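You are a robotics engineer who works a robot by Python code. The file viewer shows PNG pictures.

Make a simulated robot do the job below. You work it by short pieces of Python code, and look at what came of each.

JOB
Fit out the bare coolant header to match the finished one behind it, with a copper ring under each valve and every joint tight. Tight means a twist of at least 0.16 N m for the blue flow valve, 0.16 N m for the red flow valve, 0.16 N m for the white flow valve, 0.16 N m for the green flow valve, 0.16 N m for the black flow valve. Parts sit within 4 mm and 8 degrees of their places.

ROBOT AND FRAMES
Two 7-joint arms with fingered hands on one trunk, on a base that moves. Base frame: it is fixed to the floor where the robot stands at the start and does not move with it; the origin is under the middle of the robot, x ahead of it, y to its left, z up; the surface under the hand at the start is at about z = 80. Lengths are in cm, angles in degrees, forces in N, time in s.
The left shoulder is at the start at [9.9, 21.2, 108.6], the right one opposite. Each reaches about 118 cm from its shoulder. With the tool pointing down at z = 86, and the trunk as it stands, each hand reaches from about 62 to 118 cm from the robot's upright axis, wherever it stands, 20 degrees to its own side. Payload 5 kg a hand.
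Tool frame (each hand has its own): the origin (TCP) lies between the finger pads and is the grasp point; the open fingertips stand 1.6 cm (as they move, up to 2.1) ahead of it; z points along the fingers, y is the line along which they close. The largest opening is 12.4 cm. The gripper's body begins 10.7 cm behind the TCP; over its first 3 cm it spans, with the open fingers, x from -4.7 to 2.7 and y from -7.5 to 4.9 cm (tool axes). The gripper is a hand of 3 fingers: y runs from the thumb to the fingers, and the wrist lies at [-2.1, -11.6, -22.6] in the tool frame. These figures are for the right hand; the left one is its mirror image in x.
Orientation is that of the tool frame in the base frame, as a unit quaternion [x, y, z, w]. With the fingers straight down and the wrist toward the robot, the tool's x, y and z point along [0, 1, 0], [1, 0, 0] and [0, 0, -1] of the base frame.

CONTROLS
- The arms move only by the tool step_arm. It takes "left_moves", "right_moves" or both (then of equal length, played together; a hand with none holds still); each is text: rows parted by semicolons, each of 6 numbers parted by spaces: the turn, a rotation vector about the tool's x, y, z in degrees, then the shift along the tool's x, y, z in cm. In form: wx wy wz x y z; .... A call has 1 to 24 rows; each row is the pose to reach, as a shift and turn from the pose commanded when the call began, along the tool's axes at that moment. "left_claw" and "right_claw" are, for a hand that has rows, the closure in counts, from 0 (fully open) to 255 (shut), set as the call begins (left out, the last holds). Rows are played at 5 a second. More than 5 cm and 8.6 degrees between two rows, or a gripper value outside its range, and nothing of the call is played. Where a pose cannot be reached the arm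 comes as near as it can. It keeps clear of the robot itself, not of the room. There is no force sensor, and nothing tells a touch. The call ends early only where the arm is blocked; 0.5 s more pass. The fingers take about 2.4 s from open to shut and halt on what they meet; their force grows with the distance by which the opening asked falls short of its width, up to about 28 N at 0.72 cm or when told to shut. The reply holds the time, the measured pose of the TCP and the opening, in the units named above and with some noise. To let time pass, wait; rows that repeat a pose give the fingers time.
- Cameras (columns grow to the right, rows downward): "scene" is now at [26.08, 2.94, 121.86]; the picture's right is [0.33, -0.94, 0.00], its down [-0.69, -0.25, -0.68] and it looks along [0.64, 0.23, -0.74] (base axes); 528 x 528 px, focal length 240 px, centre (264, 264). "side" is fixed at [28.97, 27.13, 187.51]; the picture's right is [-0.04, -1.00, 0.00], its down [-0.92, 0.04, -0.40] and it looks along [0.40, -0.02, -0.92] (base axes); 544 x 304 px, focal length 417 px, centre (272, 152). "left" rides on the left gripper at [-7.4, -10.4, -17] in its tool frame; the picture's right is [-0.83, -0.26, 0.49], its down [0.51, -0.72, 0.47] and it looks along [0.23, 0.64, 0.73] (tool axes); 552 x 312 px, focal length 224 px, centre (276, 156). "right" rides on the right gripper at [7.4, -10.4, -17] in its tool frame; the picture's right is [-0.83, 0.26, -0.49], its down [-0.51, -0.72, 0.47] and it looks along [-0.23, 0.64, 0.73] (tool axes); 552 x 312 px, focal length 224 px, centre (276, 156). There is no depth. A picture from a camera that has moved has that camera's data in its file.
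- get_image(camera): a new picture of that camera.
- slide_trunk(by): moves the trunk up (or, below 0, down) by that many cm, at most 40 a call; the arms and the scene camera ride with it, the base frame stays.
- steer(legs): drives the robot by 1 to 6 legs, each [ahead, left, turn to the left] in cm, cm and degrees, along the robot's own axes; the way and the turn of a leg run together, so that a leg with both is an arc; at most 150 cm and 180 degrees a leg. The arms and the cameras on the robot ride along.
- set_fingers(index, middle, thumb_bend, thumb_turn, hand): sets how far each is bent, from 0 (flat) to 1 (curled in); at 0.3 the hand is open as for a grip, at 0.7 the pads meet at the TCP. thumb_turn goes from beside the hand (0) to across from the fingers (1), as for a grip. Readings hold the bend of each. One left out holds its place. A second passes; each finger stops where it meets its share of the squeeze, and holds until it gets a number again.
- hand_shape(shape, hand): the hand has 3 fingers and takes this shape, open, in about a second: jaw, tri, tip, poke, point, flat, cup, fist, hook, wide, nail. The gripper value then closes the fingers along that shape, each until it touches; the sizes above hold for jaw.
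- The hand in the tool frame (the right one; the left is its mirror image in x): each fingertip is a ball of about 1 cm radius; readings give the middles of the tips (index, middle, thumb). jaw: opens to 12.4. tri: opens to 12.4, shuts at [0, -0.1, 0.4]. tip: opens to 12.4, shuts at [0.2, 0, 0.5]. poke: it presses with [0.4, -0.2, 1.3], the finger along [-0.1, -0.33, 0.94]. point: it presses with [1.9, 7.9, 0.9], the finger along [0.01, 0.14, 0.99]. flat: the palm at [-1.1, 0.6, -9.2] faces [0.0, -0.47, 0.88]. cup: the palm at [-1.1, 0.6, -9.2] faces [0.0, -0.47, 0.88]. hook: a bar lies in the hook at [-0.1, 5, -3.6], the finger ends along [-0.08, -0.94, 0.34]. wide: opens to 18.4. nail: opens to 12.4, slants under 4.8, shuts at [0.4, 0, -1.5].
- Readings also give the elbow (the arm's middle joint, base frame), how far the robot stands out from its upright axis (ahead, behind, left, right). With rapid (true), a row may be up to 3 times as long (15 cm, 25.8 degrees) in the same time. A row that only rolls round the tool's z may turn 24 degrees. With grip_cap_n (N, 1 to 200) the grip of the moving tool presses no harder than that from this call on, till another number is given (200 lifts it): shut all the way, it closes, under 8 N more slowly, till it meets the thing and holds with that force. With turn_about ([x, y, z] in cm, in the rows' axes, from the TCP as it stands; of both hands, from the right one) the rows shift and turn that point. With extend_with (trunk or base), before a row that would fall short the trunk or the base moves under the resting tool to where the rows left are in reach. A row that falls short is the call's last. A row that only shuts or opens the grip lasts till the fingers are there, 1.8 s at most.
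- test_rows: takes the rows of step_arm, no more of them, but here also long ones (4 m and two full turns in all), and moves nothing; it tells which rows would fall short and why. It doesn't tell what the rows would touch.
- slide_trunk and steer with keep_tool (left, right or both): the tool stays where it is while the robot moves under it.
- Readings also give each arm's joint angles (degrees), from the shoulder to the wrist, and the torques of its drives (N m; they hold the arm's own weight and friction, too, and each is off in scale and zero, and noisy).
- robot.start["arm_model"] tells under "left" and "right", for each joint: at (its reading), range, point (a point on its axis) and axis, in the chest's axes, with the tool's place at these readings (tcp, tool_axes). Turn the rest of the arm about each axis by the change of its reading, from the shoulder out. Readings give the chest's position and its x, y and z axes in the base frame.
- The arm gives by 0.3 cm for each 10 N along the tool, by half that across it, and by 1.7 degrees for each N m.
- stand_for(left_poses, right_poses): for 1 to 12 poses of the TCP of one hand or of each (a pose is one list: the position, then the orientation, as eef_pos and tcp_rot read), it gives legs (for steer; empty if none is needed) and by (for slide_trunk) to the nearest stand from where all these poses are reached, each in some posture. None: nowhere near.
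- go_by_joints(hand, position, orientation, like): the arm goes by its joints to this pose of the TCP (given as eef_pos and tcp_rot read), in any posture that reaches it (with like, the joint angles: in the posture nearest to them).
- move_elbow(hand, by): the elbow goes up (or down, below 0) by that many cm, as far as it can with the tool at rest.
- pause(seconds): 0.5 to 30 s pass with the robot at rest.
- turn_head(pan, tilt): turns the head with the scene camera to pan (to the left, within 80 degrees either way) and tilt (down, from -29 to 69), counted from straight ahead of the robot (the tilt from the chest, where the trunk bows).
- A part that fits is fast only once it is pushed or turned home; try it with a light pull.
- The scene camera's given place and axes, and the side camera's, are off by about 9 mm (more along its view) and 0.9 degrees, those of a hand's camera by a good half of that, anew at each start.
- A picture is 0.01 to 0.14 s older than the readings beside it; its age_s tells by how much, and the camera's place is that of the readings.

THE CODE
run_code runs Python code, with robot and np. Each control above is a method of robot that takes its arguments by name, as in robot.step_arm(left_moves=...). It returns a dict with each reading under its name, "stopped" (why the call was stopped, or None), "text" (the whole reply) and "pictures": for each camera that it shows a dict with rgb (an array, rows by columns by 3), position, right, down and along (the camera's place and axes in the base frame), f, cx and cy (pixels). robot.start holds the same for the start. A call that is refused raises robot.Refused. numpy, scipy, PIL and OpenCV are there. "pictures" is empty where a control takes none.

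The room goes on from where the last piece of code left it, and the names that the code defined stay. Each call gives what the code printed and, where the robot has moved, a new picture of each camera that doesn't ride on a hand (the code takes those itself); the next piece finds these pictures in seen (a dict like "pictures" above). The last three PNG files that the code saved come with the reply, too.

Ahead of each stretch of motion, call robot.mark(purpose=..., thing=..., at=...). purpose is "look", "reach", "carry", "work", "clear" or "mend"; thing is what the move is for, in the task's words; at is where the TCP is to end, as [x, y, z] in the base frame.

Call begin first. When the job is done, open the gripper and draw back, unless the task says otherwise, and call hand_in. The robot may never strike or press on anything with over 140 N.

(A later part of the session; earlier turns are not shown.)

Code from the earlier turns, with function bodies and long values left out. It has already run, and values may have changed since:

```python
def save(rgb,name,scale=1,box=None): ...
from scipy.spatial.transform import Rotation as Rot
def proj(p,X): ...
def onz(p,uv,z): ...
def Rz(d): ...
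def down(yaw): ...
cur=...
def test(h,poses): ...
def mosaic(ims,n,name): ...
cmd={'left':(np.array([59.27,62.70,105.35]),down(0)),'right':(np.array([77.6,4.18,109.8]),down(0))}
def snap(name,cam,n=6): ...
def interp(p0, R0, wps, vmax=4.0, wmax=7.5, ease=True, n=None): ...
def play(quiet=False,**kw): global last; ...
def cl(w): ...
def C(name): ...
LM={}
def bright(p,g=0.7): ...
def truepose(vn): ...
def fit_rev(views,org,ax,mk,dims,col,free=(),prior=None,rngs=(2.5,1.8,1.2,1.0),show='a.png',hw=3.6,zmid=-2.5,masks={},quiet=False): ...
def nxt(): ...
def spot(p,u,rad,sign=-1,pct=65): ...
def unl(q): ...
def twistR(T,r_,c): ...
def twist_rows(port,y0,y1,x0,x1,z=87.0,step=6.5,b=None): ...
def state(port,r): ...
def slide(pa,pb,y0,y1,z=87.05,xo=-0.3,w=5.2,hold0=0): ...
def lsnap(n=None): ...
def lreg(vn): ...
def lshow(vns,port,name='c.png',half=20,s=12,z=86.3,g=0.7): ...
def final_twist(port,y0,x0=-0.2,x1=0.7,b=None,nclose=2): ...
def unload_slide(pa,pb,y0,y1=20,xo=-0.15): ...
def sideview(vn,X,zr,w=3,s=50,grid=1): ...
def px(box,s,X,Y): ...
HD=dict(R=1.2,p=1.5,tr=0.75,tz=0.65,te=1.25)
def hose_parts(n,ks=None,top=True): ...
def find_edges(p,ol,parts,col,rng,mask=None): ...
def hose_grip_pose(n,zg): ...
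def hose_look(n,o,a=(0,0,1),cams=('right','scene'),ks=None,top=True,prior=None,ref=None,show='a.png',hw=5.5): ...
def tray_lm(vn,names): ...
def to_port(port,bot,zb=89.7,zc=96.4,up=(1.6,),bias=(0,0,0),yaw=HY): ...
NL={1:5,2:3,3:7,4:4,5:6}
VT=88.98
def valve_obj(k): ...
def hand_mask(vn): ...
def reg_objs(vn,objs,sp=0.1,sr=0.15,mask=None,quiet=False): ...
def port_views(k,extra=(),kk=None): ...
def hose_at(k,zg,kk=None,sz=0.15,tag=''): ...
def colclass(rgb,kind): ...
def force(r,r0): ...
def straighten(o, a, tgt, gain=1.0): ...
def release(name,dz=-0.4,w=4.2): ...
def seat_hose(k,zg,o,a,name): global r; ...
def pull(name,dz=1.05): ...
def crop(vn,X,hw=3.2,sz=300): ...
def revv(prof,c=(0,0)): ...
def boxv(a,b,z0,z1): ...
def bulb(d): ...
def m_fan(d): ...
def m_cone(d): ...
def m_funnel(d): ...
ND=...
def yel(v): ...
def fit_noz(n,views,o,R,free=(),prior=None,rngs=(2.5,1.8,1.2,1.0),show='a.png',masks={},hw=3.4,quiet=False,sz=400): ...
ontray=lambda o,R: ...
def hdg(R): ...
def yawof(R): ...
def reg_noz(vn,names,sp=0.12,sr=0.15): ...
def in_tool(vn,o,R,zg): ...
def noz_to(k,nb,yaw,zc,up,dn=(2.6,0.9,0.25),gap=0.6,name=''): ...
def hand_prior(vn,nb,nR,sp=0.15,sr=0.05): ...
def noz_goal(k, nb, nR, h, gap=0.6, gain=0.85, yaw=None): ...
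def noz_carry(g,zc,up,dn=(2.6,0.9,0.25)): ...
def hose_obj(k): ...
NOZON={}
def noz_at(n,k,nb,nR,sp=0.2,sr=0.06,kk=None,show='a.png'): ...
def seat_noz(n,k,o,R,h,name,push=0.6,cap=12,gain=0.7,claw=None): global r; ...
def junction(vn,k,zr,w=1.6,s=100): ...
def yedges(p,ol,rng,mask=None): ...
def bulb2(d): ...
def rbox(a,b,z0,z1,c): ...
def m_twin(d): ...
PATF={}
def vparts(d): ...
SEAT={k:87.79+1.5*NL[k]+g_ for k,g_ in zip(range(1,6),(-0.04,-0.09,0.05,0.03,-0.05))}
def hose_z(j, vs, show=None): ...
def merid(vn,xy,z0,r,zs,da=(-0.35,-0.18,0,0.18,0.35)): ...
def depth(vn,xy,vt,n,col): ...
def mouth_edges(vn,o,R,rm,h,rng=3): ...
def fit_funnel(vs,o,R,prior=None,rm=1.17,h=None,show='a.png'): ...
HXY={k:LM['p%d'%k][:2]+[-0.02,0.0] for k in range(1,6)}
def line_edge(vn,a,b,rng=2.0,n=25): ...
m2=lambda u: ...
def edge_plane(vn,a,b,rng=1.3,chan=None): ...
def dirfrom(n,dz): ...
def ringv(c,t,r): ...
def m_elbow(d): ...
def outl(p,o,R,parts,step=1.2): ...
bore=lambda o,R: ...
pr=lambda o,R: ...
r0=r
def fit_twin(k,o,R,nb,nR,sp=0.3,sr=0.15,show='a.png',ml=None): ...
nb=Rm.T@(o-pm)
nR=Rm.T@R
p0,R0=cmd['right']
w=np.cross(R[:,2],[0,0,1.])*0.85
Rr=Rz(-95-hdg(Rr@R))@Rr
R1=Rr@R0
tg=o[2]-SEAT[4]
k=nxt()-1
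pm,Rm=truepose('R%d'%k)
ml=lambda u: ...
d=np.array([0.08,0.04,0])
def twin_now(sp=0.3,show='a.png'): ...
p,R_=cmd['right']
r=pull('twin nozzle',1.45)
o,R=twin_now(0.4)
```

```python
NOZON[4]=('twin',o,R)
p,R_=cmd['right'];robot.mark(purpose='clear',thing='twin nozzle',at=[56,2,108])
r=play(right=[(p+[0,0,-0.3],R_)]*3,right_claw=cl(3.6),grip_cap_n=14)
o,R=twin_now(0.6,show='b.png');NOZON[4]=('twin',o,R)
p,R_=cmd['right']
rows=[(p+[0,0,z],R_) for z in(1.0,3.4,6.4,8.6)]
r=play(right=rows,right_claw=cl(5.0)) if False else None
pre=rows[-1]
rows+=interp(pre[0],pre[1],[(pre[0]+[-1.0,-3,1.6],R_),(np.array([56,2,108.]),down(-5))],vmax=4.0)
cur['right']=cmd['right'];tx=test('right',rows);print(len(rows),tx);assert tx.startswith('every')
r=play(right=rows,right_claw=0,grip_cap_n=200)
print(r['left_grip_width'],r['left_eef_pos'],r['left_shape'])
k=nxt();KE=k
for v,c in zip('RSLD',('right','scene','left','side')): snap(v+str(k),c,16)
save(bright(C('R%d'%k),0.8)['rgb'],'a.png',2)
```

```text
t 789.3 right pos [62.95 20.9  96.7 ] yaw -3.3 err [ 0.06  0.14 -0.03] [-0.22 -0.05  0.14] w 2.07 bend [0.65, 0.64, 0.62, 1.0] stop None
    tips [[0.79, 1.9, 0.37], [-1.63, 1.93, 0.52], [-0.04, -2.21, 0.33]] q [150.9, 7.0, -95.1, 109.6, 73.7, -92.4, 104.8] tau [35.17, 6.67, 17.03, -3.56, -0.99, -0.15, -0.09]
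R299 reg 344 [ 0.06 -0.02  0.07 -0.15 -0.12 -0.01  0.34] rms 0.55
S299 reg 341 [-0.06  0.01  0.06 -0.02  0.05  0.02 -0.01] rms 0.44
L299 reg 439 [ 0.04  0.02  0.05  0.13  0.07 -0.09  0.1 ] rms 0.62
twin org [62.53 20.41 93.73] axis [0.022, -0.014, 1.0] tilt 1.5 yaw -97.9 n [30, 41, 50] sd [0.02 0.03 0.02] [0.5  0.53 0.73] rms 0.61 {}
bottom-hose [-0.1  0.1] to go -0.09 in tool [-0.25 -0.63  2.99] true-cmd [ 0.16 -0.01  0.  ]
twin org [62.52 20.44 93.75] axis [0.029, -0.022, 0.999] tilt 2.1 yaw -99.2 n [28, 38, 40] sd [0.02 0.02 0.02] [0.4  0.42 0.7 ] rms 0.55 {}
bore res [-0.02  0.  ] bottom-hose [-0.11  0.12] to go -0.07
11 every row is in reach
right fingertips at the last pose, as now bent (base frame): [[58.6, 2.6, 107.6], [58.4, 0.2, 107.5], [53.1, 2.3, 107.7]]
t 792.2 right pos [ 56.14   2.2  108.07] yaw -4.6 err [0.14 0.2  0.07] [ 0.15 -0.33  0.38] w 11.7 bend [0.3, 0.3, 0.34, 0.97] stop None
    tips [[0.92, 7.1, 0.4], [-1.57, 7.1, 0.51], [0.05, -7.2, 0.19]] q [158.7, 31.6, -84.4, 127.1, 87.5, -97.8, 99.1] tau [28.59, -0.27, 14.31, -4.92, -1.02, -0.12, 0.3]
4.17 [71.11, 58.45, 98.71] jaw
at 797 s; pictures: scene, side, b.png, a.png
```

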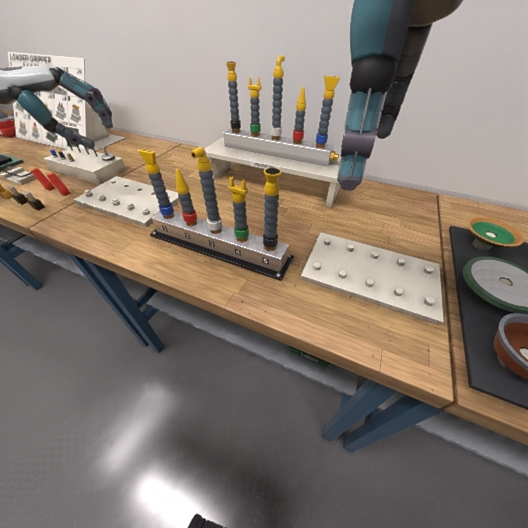

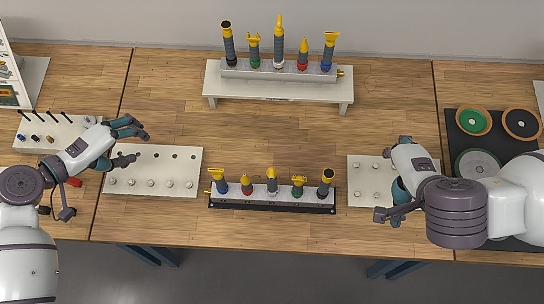

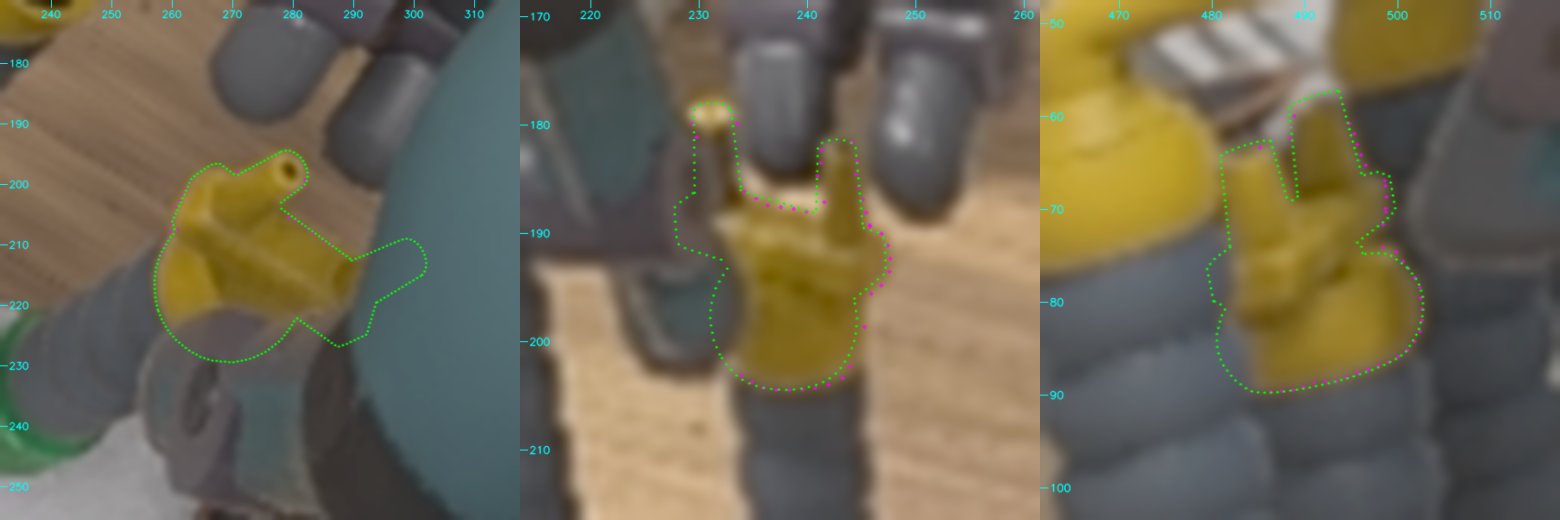

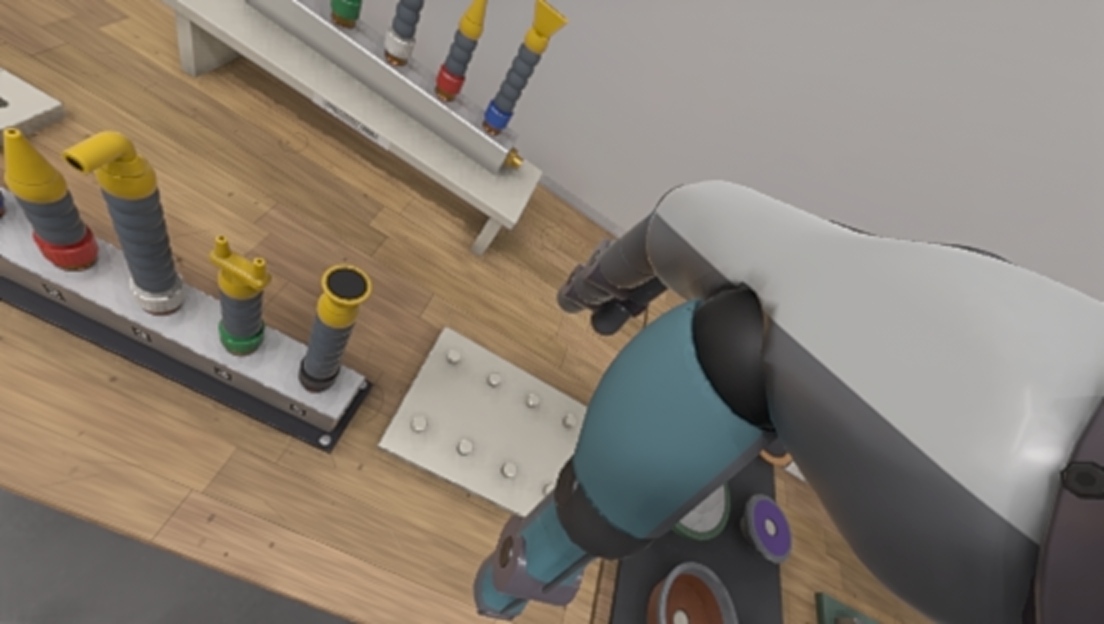

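```python
vs=[v+str(KE) for v in'RSLD']
HS0={j:(np.r_[LM['p%d'%j][:2],87.78],np.array([0,0,1.])) for j in range(1,6)}
for v in vs: reg_objs(v,[valve_obj(j) for j in range(1,6)],mask=lambda u:False)
ims=[];FIN={}
for j in range(1,6):
    n,o,R=NOZON[j]
    oh,ah,_=fit_rev(vs[:3],*HS0[j],hose_parts(NL[j],top=False),HD,'hose',show=None,quiet=True)
    use=vs if j>1 else vs[1:]+['R279','R286']
    o,R,_=fit_noz(n,use,o,R,show=None,sz=330,rngs=(1.8,1.2,1.0),masks={vs[2]:(lambda u:u[0]<485) if j==4 else None});ims+=fit_noz.ims[:4];FIN[j]=(o,R)
    print('   ',j,n,'hose base off',oh[:2]-LM['p%d'%j][:2],'z %.2f'%oh[2],'tilt %.1f'%np.degrees(np.arccos(ah[2])),'| nozzle off',o[:2]-LM['p%d'%j][:2],'dz vs pattern %.2f'%(o[2]-VT-(PATF[j][1][2]-97.26)))
mosaic(ims,4,'a.png')
o,R=FIN[4];P=[]
for s in(-1,1):
    t=o+R@np.array([s*ND['twin']['px'],0,ND['twin']['h']]);u=spot(C(vs[0]),proj(C(vs[0]),t),1.6,-1);P.append(onz(C(vs[0]),u,t[2]))
d=P[1]-P[0];print('twin by bores',np.degrees(np.arctan2(d[1],d[0])),np.linalg.norm(d))
```

```text
R301 reg 98 [ 0.13 -0.13  0.09 -0.04 -0.12  0.09  0.17] rms 0.51
S301 reg 105 [-0.01 -0.    0.   -0.02  0.02  0.03 -0.02] rms 0.36
L301 reg 179 [ 0.05 -0.02  0.01  0.06 -0.04 -0.11 -0.02] rms 0.54
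D301 reg 77 [ 0.    0.    0.04 -0.   -0.06  0.02  0.05] rms 0.41
fan org [64.23 39.43 95.25] axis [0.019, 0.034, 0.999] tilt 2.3 yaw 85.5 n [54, 94, 38, 91, 87] sd [0.01 0.01 0.01] [0.22 0.21 0.35] rms 0.70 {}
    1 fan hose base off [ 0.03 -0.04] z 87.77 tilt 0.8 | nozzle off [-0.09 -0.05] dz vs pattern 0.14
cone org [63.75 33.01 92.2 ] axis [0.005, 0.015, 1.0] tilt 0.9 yaw -17.9 n [67, 52, 81, 24] sd [0.01 0.02 0.01] [0.43 0.27 5.69] rms 0.65 {}
    2 cone hose base off [-0.   -0.11] z 87.72 tilt 1.6 | nozzle off [-0.02 -0.09] dz vs pattern 0.11
elbow org [63.19 26.58 98.23] axis [0.03, 0.035, 0.999] tilt 2.6 yaw 175.6 n [104, 57, 103, 22] sd [0.01 0.02 0.01] [0.49 0.29 0.84] rms 0.73 {}
    3 elbow hose base off [0.01 0.02] z 87.63 tilt 0.4 | nozzle off [-0.01 -0.13] dz vs pattern -0.03
twin org [62.55 20.27 93.76] axis [0.013, 0.002, 1.0] tilt 0.7 yaw -97.9 n [85, 68, 41, 26] sd [0.02 0.02 0.01] [0.43 0.39 0.57] rms 0.59 {}
    4 twin hose base off [-0.12 -0.14] z 87.93 tilt 1.6 | nozzle off [-0.1  -0.05] dz vs pattern 0.01
funnel org [62.03 13.96 96.72] axis [0.029, -0.021, 0.999] tilt 2.1 yaw -38.3 n [74, 46, 59, 19] sd [0.01 0.02 0.01] [0.34 0.39 4.32] rms 0.60 {}
    5 funnel hose base off [0.03 0.05] z 87.44 tilt 1.6 | nozzle off [-0.06  0.04] dz vs pattern 0.09
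twin by bores -98.5389278236478 2.4374925555291393
at 797 s; pictures: a.png
```

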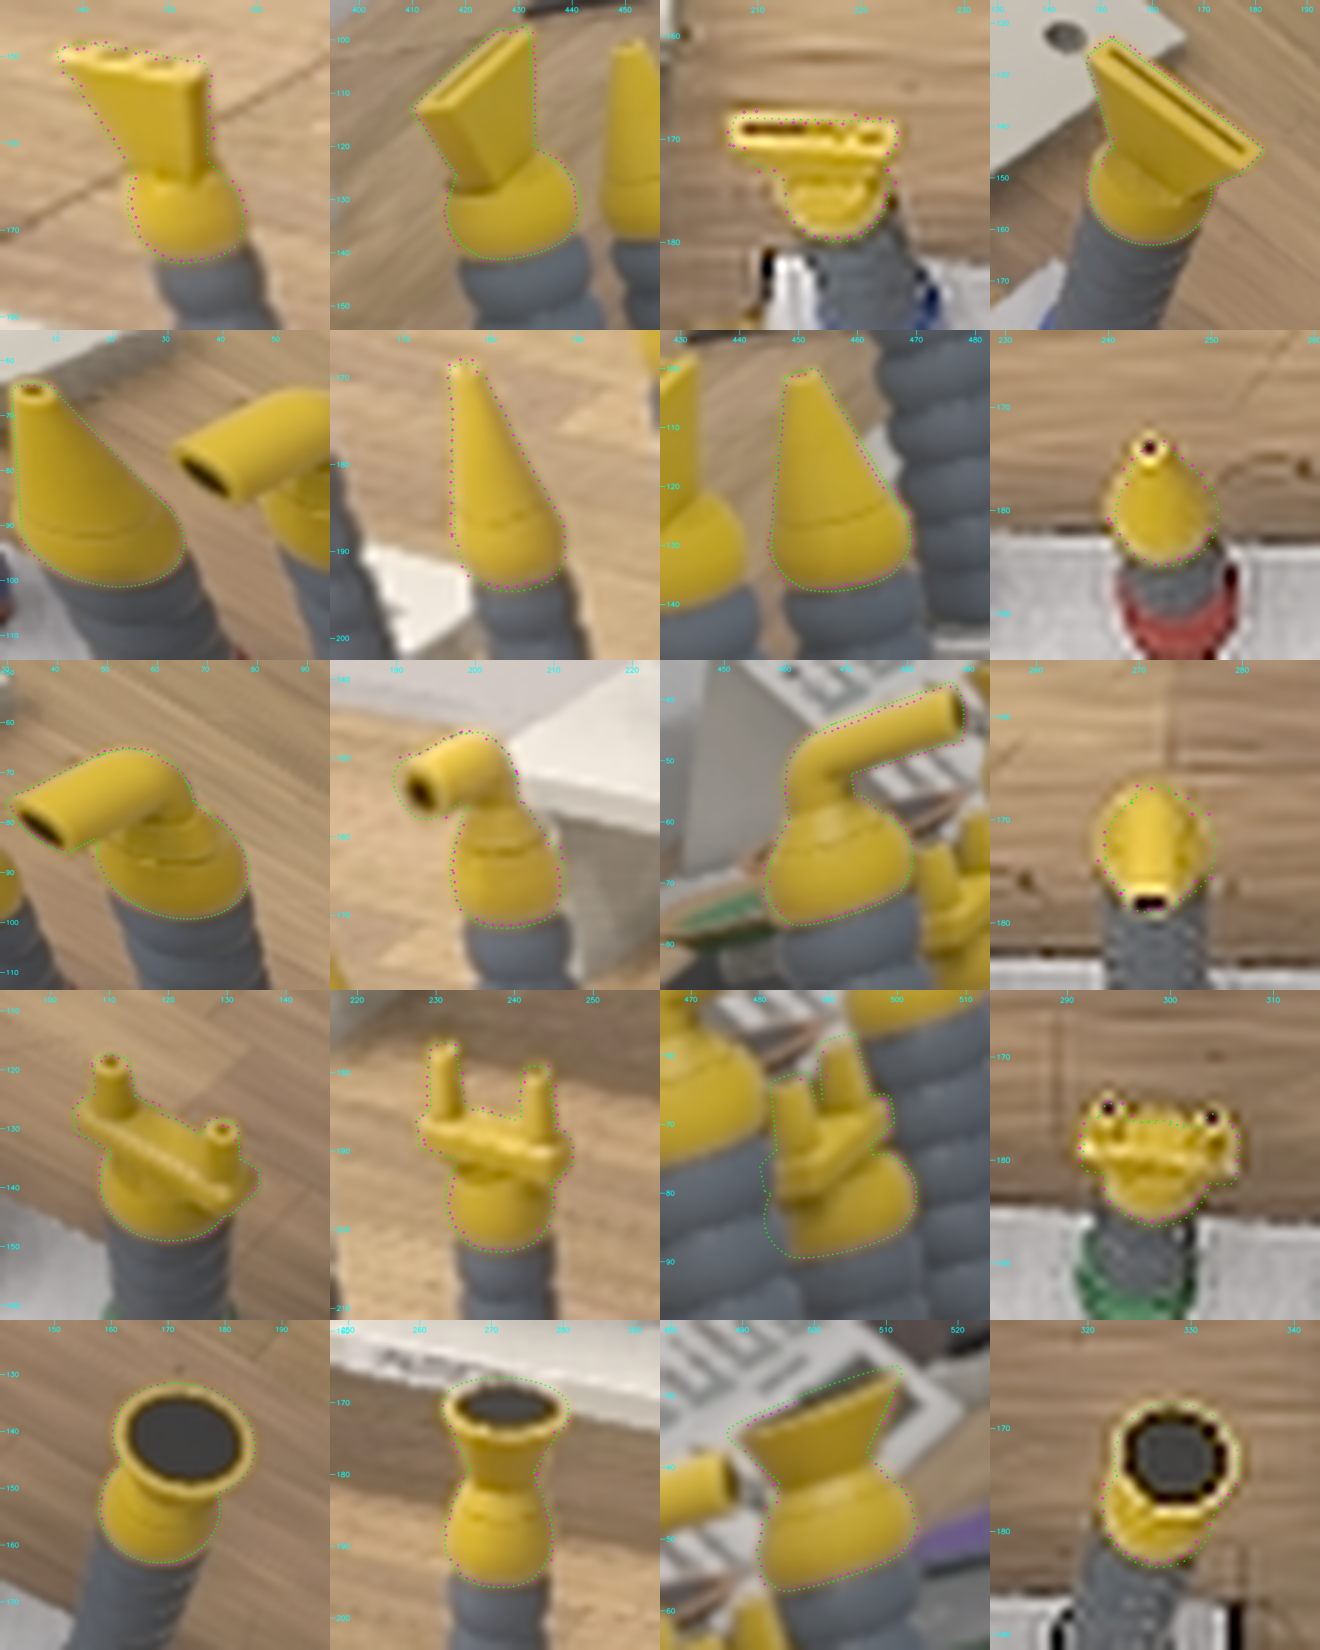

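```python
robot.mark(purpose='clear', thing='left hand, clear of the coolant header', at=[71.1,58.5,98.7])
r = robot.step_arm(left_moves="0 0 0 0 0 0", left_claw=0)
print(r['text'][:1500])
```

```text
t: 802.6
left_eef_pos: [71.12, 58.43, 98.71]
left_tcp_rot: [0.862, 0.412, 0.052, 0.292]
left_grip_width: 11.76
left_shape: jaw
left_bend: [0.31, 0.3, 0.34, 0.97]
left_fingertips: [[-0.79, 6.88, 0.39], [1.61, 7.19, 0.55], [0.0, -7.2, 0.25]]
left_joint angles: [167.8, 90.6, -123.5, 85.9, 150.0, -54.9, -57.6]
left_joint torques: [29.63, -26.13, 12.29, -0.68, 2.17, 1.22, 0.06]
left_elbow: [13.66, 69.29, 105.56]
right_eef_pos: [56.17, 2.21, 108.07]
right_tcp_rot: [0.736, 0.677, 0.0, 0.001]
right_grip_width: 11.7
right_shape: jaw
right_bend: [0.3, 0.3, 0.34, 0.97]
right_fingertips: [[0.92, 7.1, 0.4], [-1.57, 7.1, 0.51], [0.05, -7.2, 0.19]]
right_joint angles: [158.7, 31.5, -84.4, 127.0, 87.6, -97.8, 99.0]
right_joint torques: [28.15, -0.04, 14.17, -5.06, -0.91, 0.0, 0.25]
right_elbow: [47.02, -42.91, 127.57]
left joints allow a turn about the tool's z of: [120.0, -210.0]
trunk travel left (down, up): [-24.7, 31.6]
robot x, y, heading: [-0.11, 0.18, 0.0]
stands out: [79.0, 30.1, 85.4, 50.7]
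chest position: [8.96, -0.02, 106.77]
chest axes: [[0.7914, 0.0, -0.6113], [0.0, 1.0, 0.0], [0.6113, 0.0, 0.7914]]
head pan, tilt: [19.5, 47.3]
at 803 s; pictures: scene, side
```

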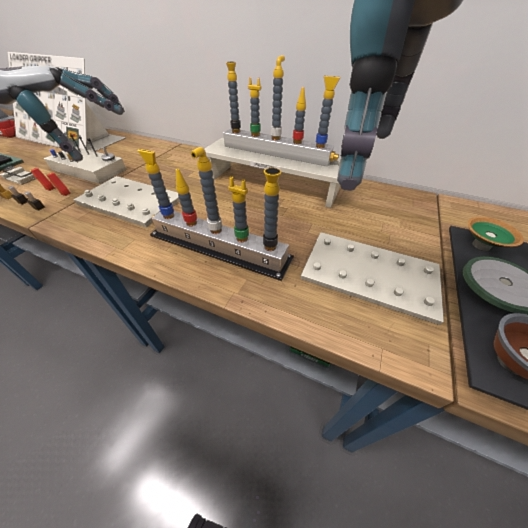

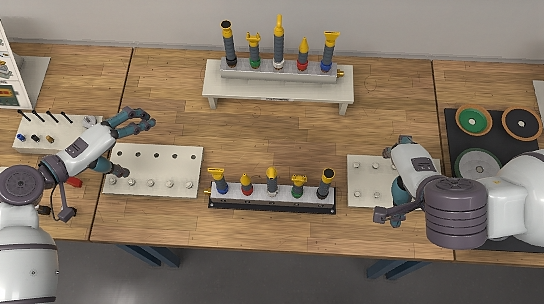

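Request:
hand_in()

```text
Handed in.
```

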